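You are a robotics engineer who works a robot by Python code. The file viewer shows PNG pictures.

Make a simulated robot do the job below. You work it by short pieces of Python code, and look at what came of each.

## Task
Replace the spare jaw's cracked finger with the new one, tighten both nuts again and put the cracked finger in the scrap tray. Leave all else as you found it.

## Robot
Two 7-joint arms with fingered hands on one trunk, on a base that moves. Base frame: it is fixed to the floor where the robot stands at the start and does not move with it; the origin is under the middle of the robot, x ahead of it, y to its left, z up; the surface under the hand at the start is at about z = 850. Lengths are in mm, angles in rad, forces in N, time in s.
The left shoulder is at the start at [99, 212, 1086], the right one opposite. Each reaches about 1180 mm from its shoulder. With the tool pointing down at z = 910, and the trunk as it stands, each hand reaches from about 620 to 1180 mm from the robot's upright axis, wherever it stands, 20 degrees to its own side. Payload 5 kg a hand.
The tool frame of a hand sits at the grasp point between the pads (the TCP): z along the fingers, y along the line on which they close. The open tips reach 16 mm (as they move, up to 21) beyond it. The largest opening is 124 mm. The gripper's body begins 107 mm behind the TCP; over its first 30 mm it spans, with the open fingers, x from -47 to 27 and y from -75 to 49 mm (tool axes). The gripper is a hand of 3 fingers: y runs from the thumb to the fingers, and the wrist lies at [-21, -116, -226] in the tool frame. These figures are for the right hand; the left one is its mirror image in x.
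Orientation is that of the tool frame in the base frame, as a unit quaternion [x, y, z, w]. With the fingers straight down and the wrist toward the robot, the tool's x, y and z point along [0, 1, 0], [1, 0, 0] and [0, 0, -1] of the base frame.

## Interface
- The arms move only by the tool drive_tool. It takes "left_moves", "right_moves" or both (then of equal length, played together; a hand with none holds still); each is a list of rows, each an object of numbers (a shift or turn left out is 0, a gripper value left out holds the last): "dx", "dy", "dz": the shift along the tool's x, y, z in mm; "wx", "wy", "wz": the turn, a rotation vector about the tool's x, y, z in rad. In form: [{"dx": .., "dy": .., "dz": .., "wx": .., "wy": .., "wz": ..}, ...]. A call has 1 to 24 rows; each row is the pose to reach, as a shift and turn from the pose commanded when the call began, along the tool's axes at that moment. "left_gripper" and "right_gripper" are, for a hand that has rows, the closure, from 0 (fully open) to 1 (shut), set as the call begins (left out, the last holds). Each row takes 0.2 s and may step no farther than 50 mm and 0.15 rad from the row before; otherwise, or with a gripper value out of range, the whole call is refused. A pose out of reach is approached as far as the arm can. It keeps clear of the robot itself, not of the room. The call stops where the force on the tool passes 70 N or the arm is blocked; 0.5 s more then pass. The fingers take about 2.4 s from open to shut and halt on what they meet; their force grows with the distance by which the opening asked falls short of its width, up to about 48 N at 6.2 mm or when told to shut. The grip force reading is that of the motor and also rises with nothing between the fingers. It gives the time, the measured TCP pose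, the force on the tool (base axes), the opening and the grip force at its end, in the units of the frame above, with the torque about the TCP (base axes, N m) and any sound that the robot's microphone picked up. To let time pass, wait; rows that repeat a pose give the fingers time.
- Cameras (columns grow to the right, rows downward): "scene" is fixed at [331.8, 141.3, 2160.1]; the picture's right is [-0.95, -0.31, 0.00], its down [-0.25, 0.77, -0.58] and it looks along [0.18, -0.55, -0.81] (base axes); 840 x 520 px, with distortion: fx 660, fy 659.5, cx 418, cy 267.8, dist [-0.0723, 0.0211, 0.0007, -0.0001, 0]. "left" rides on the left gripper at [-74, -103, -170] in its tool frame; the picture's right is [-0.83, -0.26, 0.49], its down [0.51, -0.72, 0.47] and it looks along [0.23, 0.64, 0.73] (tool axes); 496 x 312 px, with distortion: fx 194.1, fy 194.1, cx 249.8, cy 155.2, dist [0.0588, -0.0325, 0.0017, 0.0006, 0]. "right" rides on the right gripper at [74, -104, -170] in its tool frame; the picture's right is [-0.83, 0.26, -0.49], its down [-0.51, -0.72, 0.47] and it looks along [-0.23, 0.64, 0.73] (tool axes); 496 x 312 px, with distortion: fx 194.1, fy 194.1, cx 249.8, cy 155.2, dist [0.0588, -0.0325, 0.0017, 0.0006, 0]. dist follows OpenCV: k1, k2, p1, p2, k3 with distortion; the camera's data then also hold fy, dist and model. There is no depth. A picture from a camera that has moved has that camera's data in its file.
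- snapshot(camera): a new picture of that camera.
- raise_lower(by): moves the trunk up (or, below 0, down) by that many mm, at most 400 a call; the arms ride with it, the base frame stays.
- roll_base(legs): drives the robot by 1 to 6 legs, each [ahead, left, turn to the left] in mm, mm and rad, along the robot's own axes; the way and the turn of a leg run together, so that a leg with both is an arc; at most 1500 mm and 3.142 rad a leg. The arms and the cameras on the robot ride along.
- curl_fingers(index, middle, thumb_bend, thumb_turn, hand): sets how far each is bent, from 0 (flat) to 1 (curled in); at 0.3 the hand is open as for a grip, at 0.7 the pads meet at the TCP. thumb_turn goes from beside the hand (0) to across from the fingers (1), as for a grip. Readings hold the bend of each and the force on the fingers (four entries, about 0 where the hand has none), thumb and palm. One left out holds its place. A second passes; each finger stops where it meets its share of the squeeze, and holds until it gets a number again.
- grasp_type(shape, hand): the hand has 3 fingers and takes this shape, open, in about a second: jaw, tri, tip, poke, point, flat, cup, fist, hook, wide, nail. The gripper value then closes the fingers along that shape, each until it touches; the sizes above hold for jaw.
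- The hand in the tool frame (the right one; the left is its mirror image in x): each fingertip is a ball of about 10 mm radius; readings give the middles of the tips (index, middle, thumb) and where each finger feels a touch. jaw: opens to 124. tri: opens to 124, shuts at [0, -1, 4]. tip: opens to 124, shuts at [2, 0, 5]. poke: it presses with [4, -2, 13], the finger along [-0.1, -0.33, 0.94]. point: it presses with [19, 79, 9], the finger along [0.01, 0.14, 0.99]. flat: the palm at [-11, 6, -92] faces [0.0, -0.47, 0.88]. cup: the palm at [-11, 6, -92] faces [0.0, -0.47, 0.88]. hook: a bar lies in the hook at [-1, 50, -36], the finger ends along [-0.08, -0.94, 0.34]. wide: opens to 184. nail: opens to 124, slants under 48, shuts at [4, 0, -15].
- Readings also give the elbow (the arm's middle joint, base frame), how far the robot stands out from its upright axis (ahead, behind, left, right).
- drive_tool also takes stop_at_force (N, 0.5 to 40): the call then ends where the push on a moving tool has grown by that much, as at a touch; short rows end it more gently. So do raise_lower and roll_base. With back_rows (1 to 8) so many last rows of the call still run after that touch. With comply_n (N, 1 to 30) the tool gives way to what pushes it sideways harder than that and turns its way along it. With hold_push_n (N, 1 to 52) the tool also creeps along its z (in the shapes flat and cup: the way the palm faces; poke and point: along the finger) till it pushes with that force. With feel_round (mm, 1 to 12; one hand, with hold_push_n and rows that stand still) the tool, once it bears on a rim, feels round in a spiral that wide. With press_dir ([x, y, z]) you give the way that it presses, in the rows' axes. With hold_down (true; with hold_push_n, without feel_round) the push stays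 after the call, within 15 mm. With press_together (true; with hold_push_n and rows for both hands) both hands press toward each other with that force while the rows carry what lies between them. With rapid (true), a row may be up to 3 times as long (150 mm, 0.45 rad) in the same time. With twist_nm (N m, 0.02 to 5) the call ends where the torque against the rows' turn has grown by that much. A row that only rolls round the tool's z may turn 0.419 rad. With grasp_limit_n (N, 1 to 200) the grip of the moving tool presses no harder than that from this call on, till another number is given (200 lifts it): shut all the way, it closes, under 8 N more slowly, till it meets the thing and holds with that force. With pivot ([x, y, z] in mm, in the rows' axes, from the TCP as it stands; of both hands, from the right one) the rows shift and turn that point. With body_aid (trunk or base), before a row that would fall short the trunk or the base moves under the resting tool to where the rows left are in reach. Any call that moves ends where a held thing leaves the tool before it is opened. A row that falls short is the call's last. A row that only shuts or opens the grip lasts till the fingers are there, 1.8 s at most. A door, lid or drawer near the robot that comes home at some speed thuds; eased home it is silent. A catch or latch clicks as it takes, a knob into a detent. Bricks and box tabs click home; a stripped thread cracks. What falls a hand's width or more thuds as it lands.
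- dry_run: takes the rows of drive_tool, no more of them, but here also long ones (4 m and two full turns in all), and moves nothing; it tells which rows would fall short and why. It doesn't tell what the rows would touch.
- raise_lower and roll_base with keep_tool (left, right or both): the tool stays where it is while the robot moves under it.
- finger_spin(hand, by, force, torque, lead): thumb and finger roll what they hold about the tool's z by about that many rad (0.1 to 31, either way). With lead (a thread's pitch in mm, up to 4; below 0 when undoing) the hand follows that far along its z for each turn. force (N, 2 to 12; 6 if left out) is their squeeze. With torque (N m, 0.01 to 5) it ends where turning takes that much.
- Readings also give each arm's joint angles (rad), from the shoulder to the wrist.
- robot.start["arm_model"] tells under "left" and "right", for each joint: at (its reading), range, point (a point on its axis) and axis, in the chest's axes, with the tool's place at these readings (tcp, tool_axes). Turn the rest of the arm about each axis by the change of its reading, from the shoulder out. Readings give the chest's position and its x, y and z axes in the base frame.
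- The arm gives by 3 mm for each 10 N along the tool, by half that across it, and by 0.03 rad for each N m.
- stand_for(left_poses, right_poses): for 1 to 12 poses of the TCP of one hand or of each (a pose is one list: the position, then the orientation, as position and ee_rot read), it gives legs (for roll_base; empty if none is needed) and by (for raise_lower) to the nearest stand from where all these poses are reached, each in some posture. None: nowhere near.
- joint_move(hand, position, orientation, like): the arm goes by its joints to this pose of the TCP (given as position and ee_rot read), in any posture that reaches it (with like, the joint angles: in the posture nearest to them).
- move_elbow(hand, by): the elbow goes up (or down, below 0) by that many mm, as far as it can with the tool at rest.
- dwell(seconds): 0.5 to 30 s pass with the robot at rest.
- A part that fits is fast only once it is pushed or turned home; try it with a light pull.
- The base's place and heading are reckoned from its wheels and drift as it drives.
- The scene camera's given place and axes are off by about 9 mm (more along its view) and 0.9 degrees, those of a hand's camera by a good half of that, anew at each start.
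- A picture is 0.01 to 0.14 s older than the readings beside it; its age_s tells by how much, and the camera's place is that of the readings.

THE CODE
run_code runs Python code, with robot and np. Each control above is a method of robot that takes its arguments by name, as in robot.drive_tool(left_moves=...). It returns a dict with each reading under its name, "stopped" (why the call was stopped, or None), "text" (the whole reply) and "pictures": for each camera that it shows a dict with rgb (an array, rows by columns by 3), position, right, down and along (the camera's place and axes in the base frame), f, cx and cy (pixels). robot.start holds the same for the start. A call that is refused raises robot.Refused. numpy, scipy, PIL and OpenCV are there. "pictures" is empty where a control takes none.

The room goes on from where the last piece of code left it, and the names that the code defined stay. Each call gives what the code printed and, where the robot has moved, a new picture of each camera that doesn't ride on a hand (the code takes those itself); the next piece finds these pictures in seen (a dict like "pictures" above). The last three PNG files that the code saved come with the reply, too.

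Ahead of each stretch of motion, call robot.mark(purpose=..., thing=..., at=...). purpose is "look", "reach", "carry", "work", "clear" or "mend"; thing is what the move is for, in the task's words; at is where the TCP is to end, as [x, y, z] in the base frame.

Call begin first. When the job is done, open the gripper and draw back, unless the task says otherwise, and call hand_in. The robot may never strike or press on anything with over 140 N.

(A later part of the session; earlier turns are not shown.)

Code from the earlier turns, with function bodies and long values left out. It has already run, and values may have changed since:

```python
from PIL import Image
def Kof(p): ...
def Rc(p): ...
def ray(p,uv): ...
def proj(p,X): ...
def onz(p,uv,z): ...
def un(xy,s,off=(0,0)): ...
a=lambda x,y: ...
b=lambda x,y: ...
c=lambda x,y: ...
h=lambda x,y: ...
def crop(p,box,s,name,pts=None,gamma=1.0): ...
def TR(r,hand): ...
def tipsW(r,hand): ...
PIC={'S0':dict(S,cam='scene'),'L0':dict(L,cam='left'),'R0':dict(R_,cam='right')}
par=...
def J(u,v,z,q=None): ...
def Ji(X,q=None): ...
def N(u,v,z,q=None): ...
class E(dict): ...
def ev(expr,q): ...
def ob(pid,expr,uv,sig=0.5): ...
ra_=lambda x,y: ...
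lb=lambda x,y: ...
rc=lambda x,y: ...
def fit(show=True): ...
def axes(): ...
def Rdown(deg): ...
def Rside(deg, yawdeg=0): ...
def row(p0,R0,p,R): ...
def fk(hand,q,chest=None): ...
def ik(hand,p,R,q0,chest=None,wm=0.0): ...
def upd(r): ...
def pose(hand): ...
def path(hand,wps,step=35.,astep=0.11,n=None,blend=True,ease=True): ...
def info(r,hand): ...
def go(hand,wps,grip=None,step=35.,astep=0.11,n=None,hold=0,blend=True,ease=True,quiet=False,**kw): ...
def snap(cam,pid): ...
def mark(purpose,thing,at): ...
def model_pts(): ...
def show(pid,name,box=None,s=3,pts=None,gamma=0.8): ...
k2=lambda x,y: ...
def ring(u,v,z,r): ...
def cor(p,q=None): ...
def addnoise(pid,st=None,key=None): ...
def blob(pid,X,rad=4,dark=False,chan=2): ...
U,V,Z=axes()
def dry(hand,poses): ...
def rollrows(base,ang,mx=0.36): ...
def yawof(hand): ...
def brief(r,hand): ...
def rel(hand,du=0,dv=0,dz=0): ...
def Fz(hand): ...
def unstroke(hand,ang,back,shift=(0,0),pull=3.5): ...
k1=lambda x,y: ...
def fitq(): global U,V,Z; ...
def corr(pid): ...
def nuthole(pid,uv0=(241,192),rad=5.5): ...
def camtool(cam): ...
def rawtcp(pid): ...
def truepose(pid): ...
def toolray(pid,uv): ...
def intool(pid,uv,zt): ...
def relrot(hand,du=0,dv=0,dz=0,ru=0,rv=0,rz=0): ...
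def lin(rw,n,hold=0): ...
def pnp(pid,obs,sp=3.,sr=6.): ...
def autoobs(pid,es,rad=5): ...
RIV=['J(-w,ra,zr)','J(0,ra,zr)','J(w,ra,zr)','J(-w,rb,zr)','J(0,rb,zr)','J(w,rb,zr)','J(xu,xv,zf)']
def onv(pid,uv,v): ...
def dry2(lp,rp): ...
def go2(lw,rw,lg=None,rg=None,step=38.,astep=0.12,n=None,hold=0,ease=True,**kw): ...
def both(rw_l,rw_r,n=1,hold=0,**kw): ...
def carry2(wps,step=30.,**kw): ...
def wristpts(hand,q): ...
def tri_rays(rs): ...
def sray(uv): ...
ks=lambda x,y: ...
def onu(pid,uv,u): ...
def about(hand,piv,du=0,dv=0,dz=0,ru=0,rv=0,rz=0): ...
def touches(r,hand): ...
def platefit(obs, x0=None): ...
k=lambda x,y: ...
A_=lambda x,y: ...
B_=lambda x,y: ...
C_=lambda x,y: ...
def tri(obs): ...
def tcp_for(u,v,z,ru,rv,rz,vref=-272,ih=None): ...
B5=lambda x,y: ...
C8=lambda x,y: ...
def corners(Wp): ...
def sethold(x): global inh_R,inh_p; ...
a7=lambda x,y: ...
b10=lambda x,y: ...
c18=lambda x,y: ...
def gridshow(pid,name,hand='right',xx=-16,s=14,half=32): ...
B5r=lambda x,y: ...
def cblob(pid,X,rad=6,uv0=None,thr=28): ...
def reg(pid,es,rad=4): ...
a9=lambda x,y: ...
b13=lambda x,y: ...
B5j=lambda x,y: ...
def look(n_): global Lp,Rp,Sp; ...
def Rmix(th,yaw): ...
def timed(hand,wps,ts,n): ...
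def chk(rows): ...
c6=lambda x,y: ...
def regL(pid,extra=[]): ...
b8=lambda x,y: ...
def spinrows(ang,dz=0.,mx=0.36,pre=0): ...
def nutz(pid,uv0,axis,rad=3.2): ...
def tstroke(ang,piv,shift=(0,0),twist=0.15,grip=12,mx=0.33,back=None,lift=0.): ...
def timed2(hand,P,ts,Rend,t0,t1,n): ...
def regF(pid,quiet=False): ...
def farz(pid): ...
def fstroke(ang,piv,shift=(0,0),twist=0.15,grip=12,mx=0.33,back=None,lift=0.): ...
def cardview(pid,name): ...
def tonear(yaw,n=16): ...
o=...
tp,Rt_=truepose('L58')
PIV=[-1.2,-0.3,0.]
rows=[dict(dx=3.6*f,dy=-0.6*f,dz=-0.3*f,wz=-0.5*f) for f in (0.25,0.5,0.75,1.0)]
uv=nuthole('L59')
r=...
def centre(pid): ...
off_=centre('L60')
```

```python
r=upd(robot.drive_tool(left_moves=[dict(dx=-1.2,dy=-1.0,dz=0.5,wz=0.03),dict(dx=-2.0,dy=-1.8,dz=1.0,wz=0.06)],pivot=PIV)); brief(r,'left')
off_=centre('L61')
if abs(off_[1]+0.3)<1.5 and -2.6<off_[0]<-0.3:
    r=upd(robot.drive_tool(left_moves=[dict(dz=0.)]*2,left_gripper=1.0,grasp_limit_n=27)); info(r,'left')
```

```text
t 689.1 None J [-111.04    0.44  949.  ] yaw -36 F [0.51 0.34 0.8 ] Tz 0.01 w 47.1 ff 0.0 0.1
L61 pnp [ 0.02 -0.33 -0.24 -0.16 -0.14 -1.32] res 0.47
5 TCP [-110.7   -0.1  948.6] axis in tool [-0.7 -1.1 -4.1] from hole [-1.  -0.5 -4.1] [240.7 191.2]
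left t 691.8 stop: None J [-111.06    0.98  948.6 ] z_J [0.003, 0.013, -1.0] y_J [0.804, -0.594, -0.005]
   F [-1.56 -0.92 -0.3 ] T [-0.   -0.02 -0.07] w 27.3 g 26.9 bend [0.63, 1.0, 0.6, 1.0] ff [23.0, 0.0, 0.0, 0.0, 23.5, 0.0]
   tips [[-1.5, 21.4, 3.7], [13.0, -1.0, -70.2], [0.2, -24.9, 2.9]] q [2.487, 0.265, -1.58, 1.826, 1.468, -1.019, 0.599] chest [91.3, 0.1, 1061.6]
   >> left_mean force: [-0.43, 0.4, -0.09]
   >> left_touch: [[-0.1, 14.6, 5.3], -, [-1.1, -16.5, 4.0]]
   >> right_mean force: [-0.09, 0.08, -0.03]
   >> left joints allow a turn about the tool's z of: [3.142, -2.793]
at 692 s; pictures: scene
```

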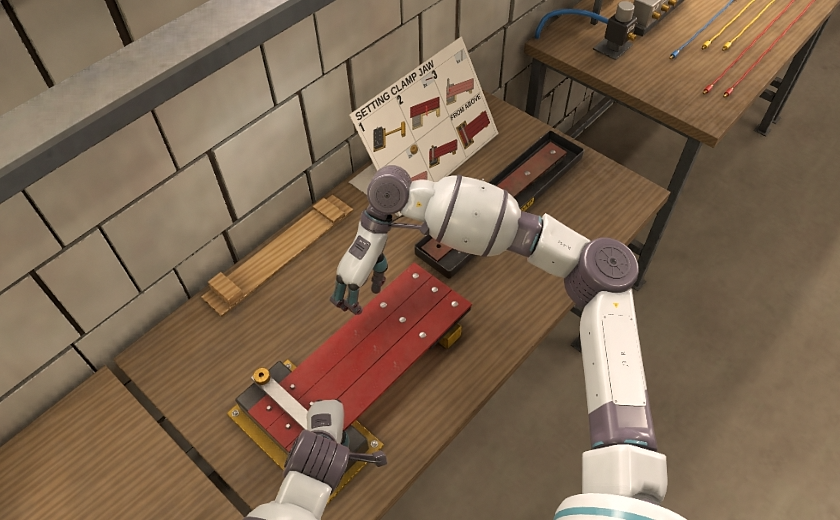

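```python
mark('work','near nut',J(-112,0,948.6))
def tstep(deg,du,dv,twist):
    n=max(3,int(np.ceil(np.radians(deg)/0.05))); b_=rel('left',du,dv,0); y0=yawof('left')
    rows=[dict({k:v*(i+1)/n for k,v in b_.items()},wz=float(np.radians(deg)*(i+1)/n)) for i in range(n)]
    r=upd(robot.drive_tool(left_moves=rows,pivot=PIV,twist_nm=twist)); info(r,'left'); print('turned',y0-yawof('left'))
    snap('left','Lg'); uv=nuthole('Lg',(241,191)); print('nut in tool',intool('Lg',uv,-4.1).round(1)); return r
r=tstep(14,1.3,0.5,0.55)
```

```text
left t 693.3 stop: None J [-109.86    1.96  948.1 ] z_J [0.006, 0.013, -1.0] y_J [0.644, -0.765, -0.006]
   F [-1.25  1.08  0.1 ] T [-0.02 -0.04  0.21] w 27.2 g 27.3 bend [0.63, 1.0, 0.61, 0.99] ff [22.7, 0.1, 0.0, 0.0, 24.0, 0.0]
   tips [[-1.5, 21.4, 3.7], [13.0, -1.0, -70.2], [-5.1, -24.7, 3.5]] q [2.424, 0.269, -1.522, 1.766, 1.609, -1.012, 0.248] chest [91.4, -0.0, 1061.6]
   >> left_touch: [[-2.6, 13.9, 3.3], -, [-5.8, -17.1, 2.6]]
   >> left joints allow a turn about the tool's z of: [2.967, -3.142]
turned 13.452052838221242
nut in tool [-4.7 -1.5 -4.1]
at 693 s; pictures: scene
```

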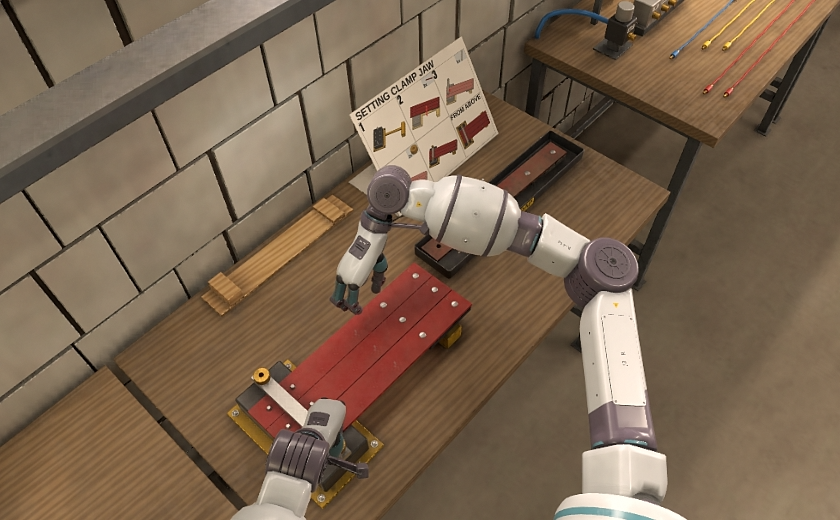

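```python
r=tstep(14,-0.3,-0.3,0.3)
```

```text
left t 695.1 stop: None J [-109.89    1.06  948.9 ] z_J [0.007, 0.014, -1.0] y_J [0.441, -0.897, -0.01]
   F [-0.14  1.04 -0.8 ] T [-0.07 -0.06  0.44] w 26.7 g 26.9 bend [0.62, 1.0, 0.61, 0.99] ff [26.0, 0.1, 0.0, 0.0, 26.8, 0.1]
   tips [[-2.2, 20.7, 4.6], [13.0, -1.0, -70.2], [-5.1, -24.7, 3.5]] q [2.365, 0.253, -1.466, 1.693, 1.761, -1.056, -0.094] chest [90.9, 0.0, 1064.2]
   >> left_touch: [[-4.5, 15.0, 4.4], -, [-2.8, -16.5, 3.4]]
   >> left joints allow a turn about the tool's z of: [2.618, -3.316]
turned 13.922152462225263
nut in tool [-4.  -0.3 -4.1]
at 695 s; pictures: scene
```

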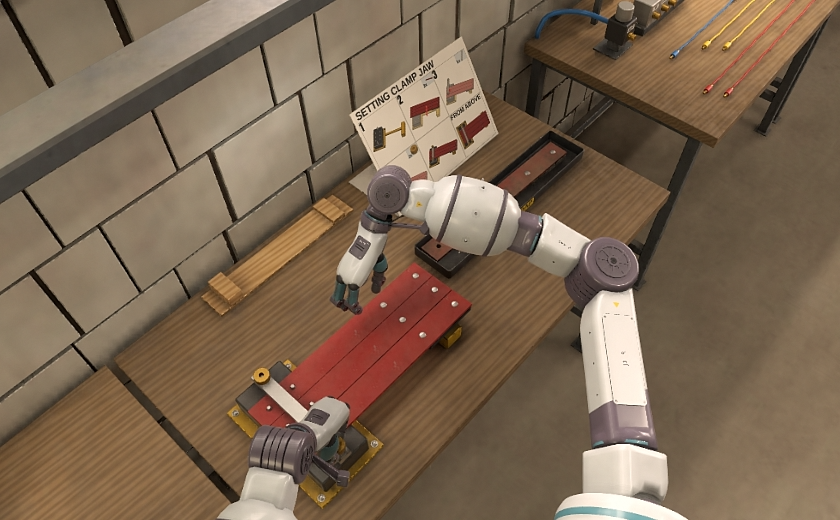

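```python
(pl,Rl),(pr,Rr0)=pose('left'),pose('right')
lp=[(pl,Rl),(pl+35*Z,Rl),(J(-150,70,1050),Rl),(J(-200,150,1075),Rl)]
rp=[(pr+4*Z,Rr0),(J(40,-280,1030),Rr0),(J(-50,-370,1065),Rr0),(J(-110,-430,1075),Rr0)]
A=timed('left',lp,[2,4.5,9,13],13); B=timed('right',rp,[2,4.5,9,13],13); chk(A); chk(B)
t_=robot.dry_run(left_moves=A,right_moves=B)['text'].split('\n')[0]; print(t_)
if t_.startswith('every'):
    mark('clear','near nut',J(-200,150,1075))
    r=upd(robot.drive_tool(left_moves=A,right_moves=B,left_gripper=0.0,right_gripper=0.0)); info(r,'left'); info(r,'right')
    snap('left','L70'); snap('right','R70'); snap('scene','S70')
    show('L70','a.png',s=3); show('R70','b.png',s=3); show('S70','c.png',s=2)
```

```text
max step 27.7 max turn 0.0
max step 33.1 max turn 0.0
every row is in reach
left t 698.8 stop: None J [-197.14  150.63 1075.3 ] z_J [0.007, 0.014, -1.0] y_J [0.43, -0.903, -0.01]
   F [-0.34  0.51  0.  ] T [0.02 0.02 0.04] w 122.9 g 0.1 bend [0.3, 0.93, 0.3, 0.97] ff [0.0, 0.1, 0.1, 0.1, 0.0, 0.0]
   tips [[0.2, 70.7, 3.3], [13.3, -3.4, -56.9], [0.7, -72.7, 1.8]] q [2.445, 0.562, -1.297, 1.838, 1.976, -1.262, -0.201] chest [91.5, 0.4, 1066.8]
   >> left joints allow a turn about the tool's z of: [2.443, -3.142]
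   >> right joints allow a turn about the tool's z of: [0.873, -0.175]
right t 698.8 stop: None J [-110.08 -430.4  1075.1 ] z_J [-0.002, 0.002, -1.0] y_J [0.0, 1.0, 0.002]
   F [0.16 0.62 0.  ] T [-0.05 -0.02 -0.02] w 113.8 g 0.0 bend [0.31, 0.3, 0.34, 0.97] ff [0.0, 0.0, 0.0, 0.0, 0.0, 0.1]
   tips [[8.9, 70.9, 3.1], [-14.7, 71.2, 3.4], [0.6, -72.2, 1.8]] q [-0.031, 1.443, 1.358, 1.632, -1.0, 1.913, 2.238] chest [91.5, 0.4, 1066.8]
   >> left joints allow a turn about the tool's z of: [2.443, -3.142]
   >> right joints allow a turn about the tool's z of: [0.873, -0.175]
at 699 s; pictures: scene, a.png, b.png, c.png
```

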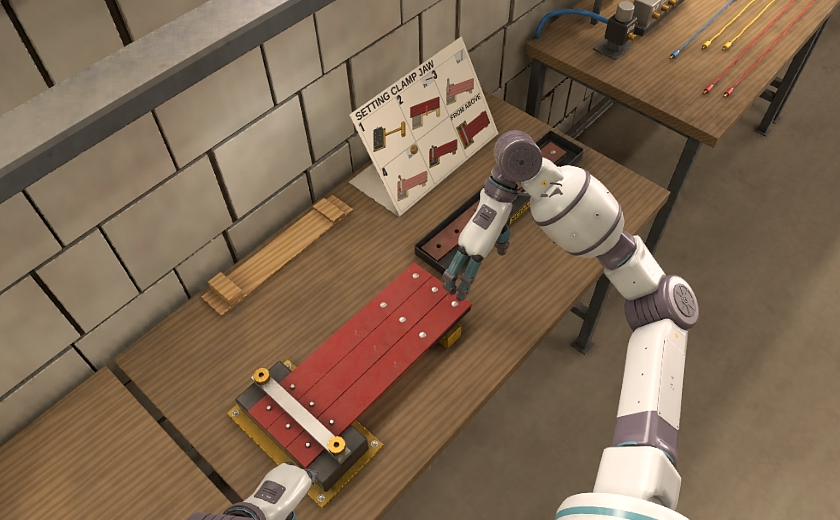

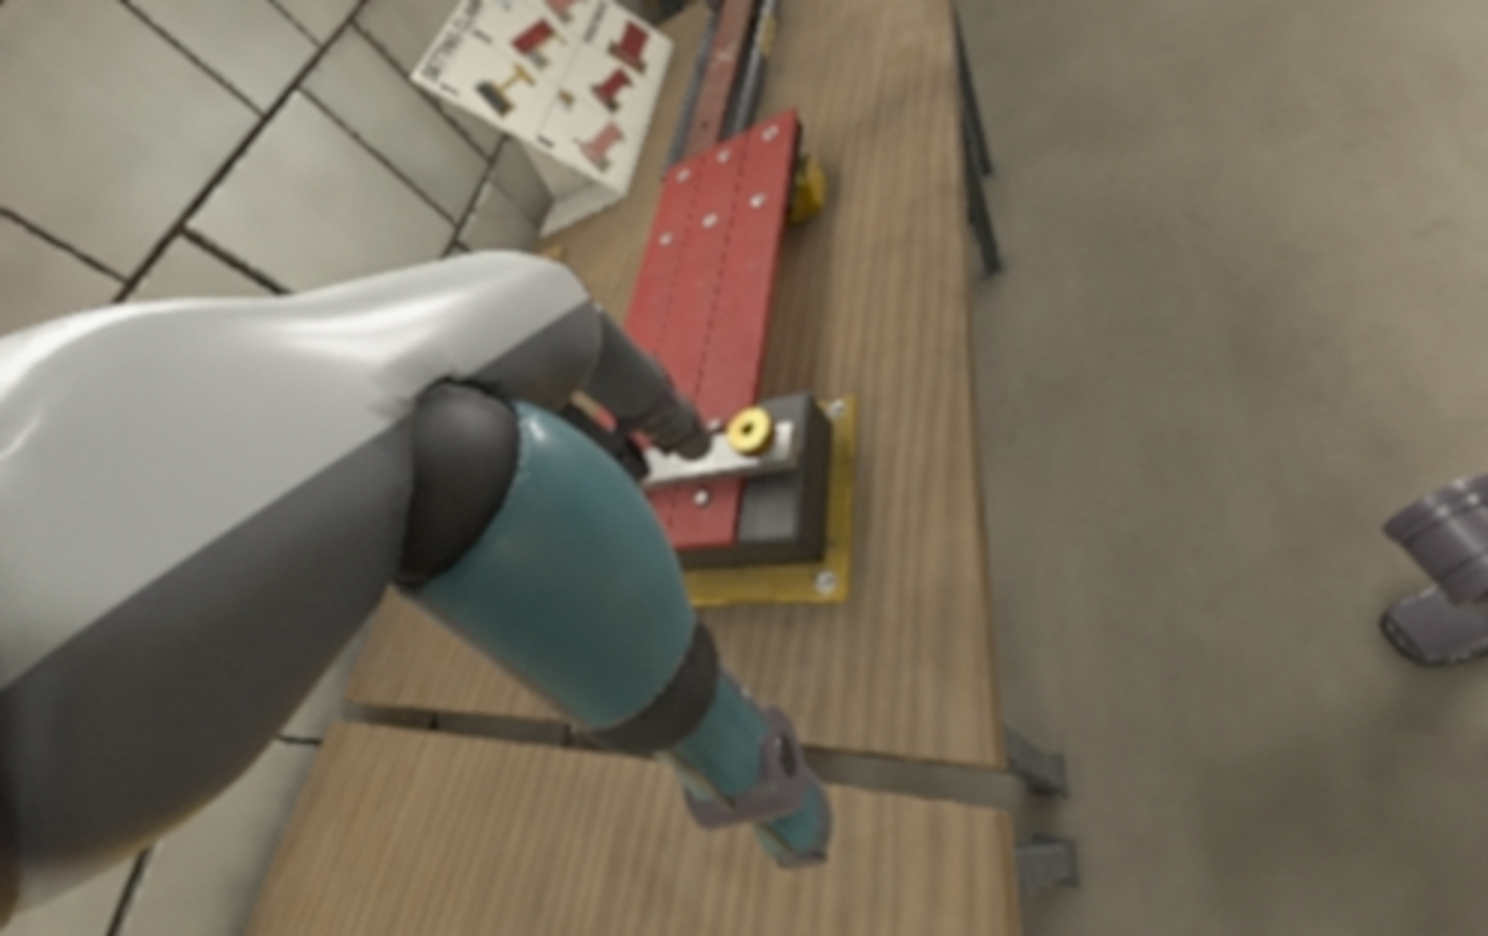

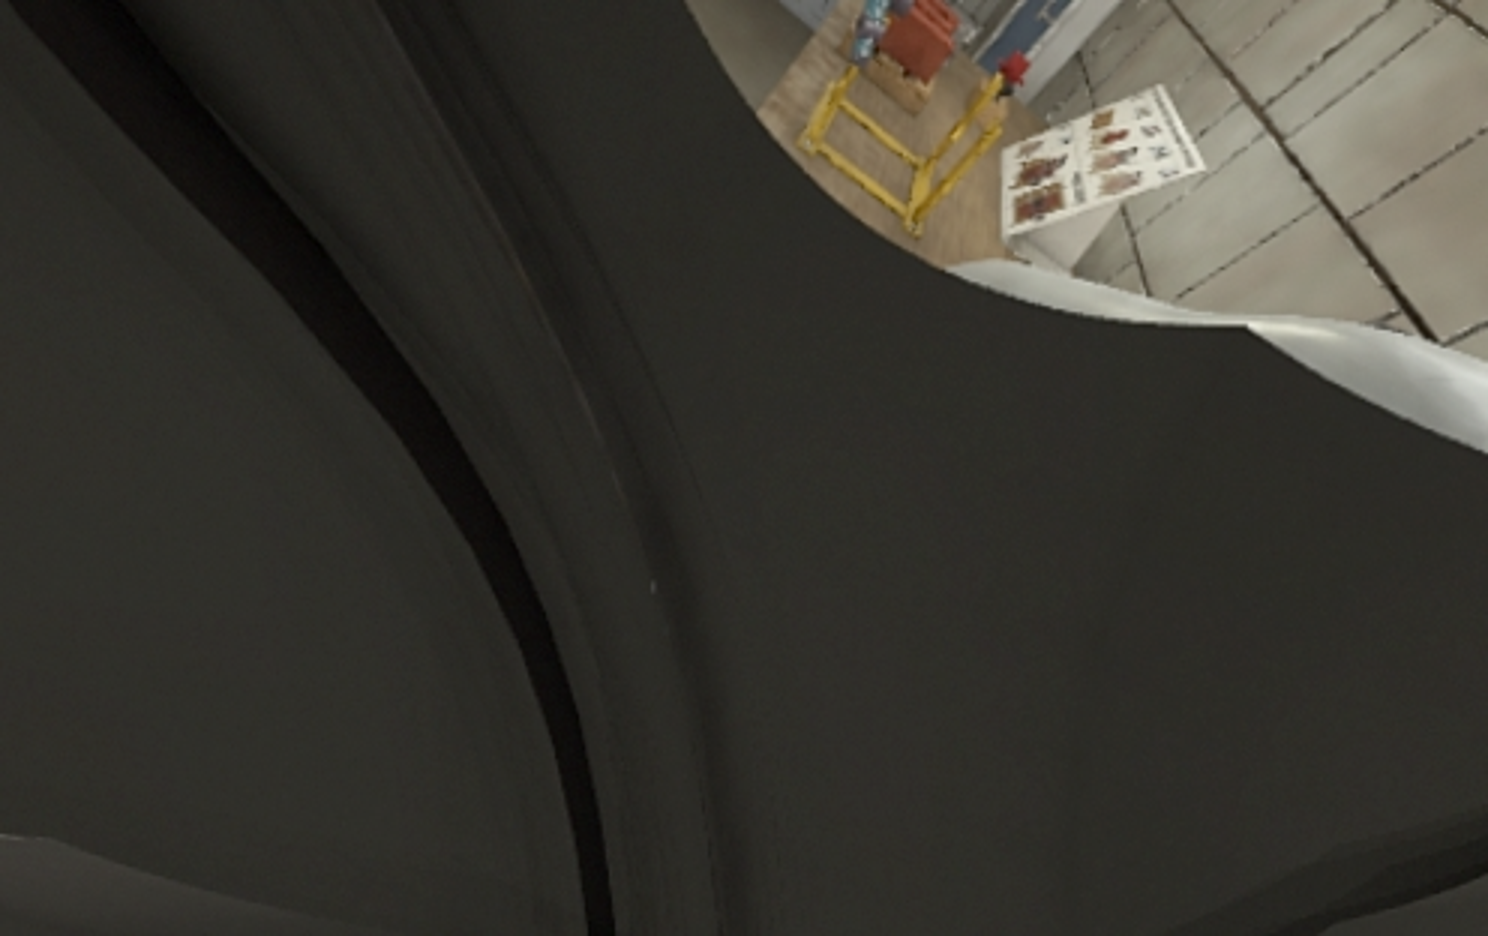

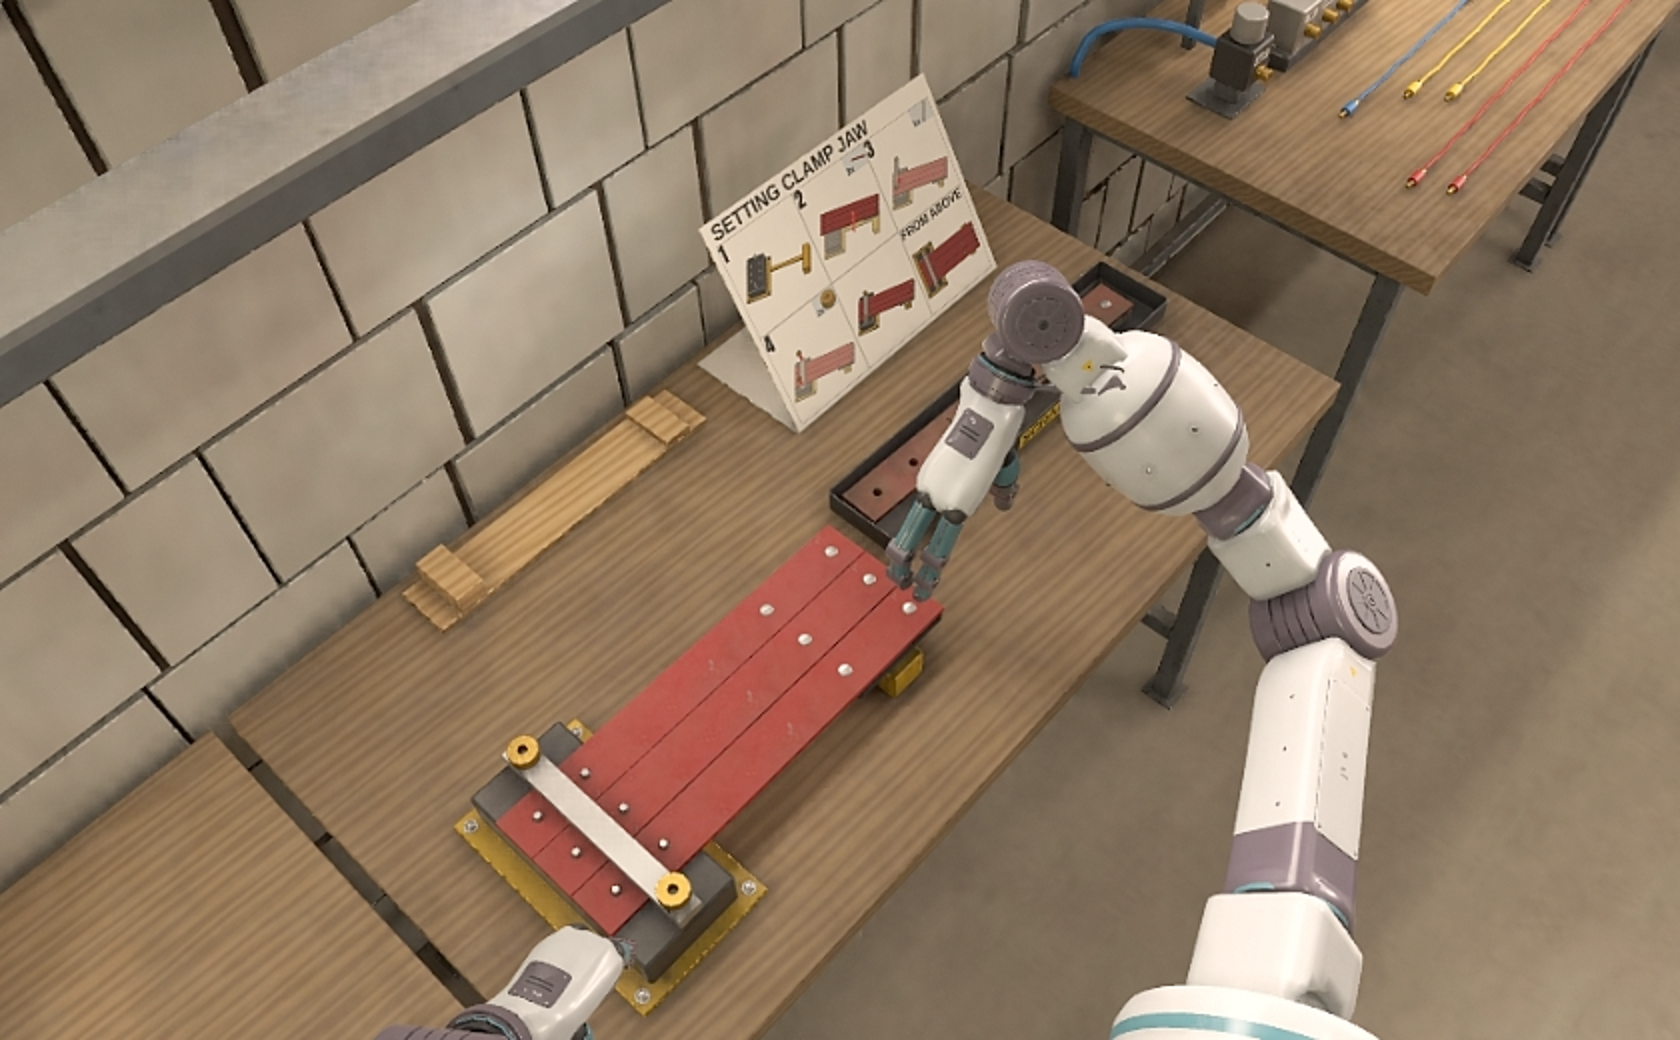

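```python
a0,a1=PIC['S0']['rgb'],PIC['S70']['rgb']
Image.fromarray(np.hstack([a0[345:515,220:400],a1[345:515,220:400]])).resize((1440,680),Image.BICUBIC).save('a.png')
d_=np.abs(a0.astype(int)-a1.astype(int)).sum(2); Image.fromarray(np.clip(d_*2,0,255).astype(np.uint8)).resize((1680,1040)).save('b.png')
for nm,ax in (('near',(-112,0)),('far',(112,0))):
    for pid in ('S0','S70'):
        uv0=proj(cor(PIC[pid]),J(ax[0],ax[1],952.6))[0]; print(nm,pid,(nuthole(pid,uv0,3.2)-uv0).round(2))
print('px per mm of height',(proj(cor(PIC['S70']),J(112,0,953.6))-proj(cor(PIC['S70']),J(112,0,952.6))).round(2))
for e in RIV[:6]:
    print(e,[np.round(blob(pid,ev(e,par),4)[1],2).tolist() for pid in ('S0','S70')])
```

```text
near S0 [-0.11 -0.02]
near S70 [-0.14 -0.06]
far S0 [-0.11 -0.04]
far S70 [-0.22 -0.07]
px per mm of height [[-0.1  -0.22]]
J(-w,ra,zr) [[-0.16, -0.29], [0.05, -0.14]]
J(0,ra,zr) [[-0.12, -0.09], [-0.2, -0.09]]
J(w,ra,zr) [[0.01, -0.04], [-0.08, -0.04]]
J(-w,rb,zr) [[-0.19, -0.3], [0.15, -0.13]]
J(0,rb,zr) [[0.15, -0.11], [0.08, -0.1]]
J(w,rb,zr) [[0.16, -0.03], [0.11, -0.03]]
at 699 s; pictures: a.png, b.png
```

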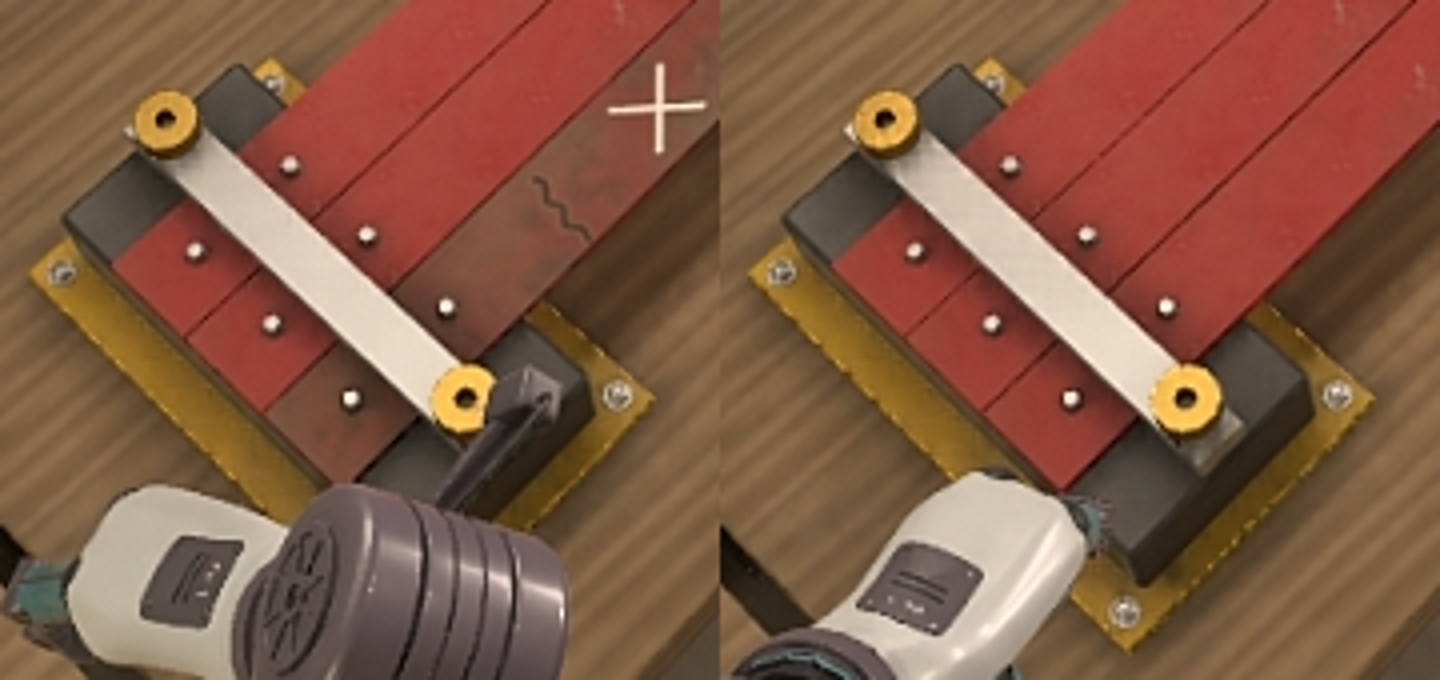

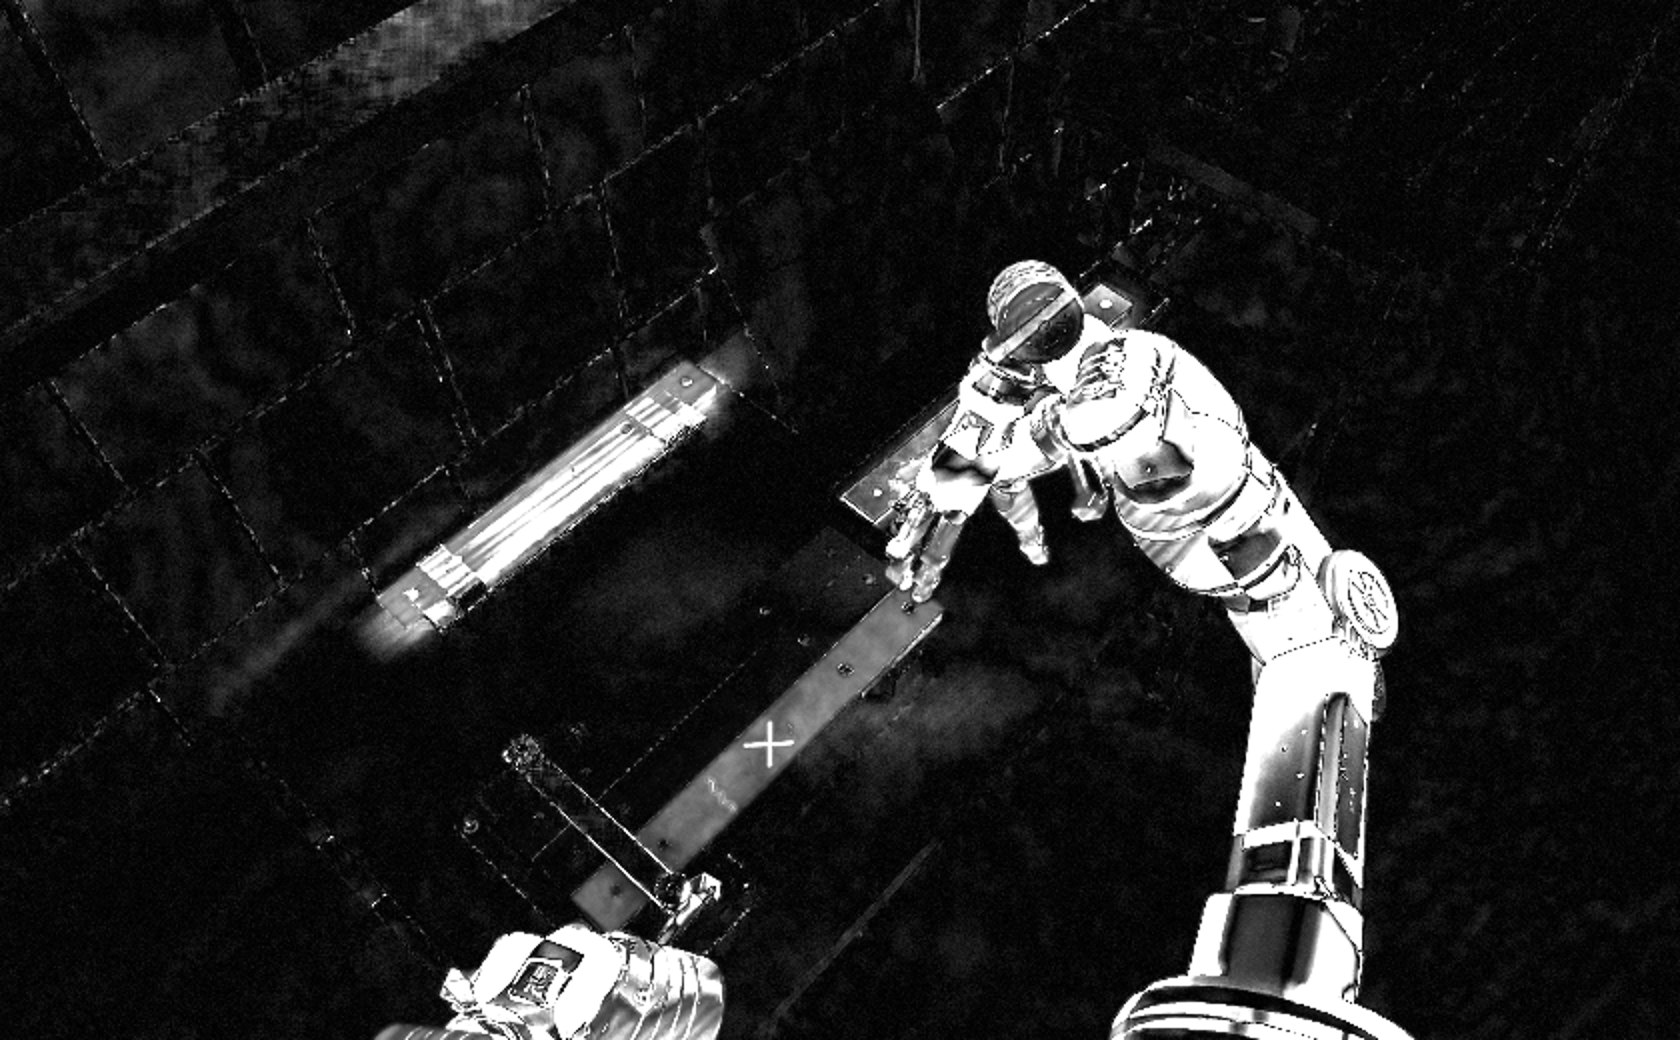

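Request:
hand_in()

```text
Handed in.
```

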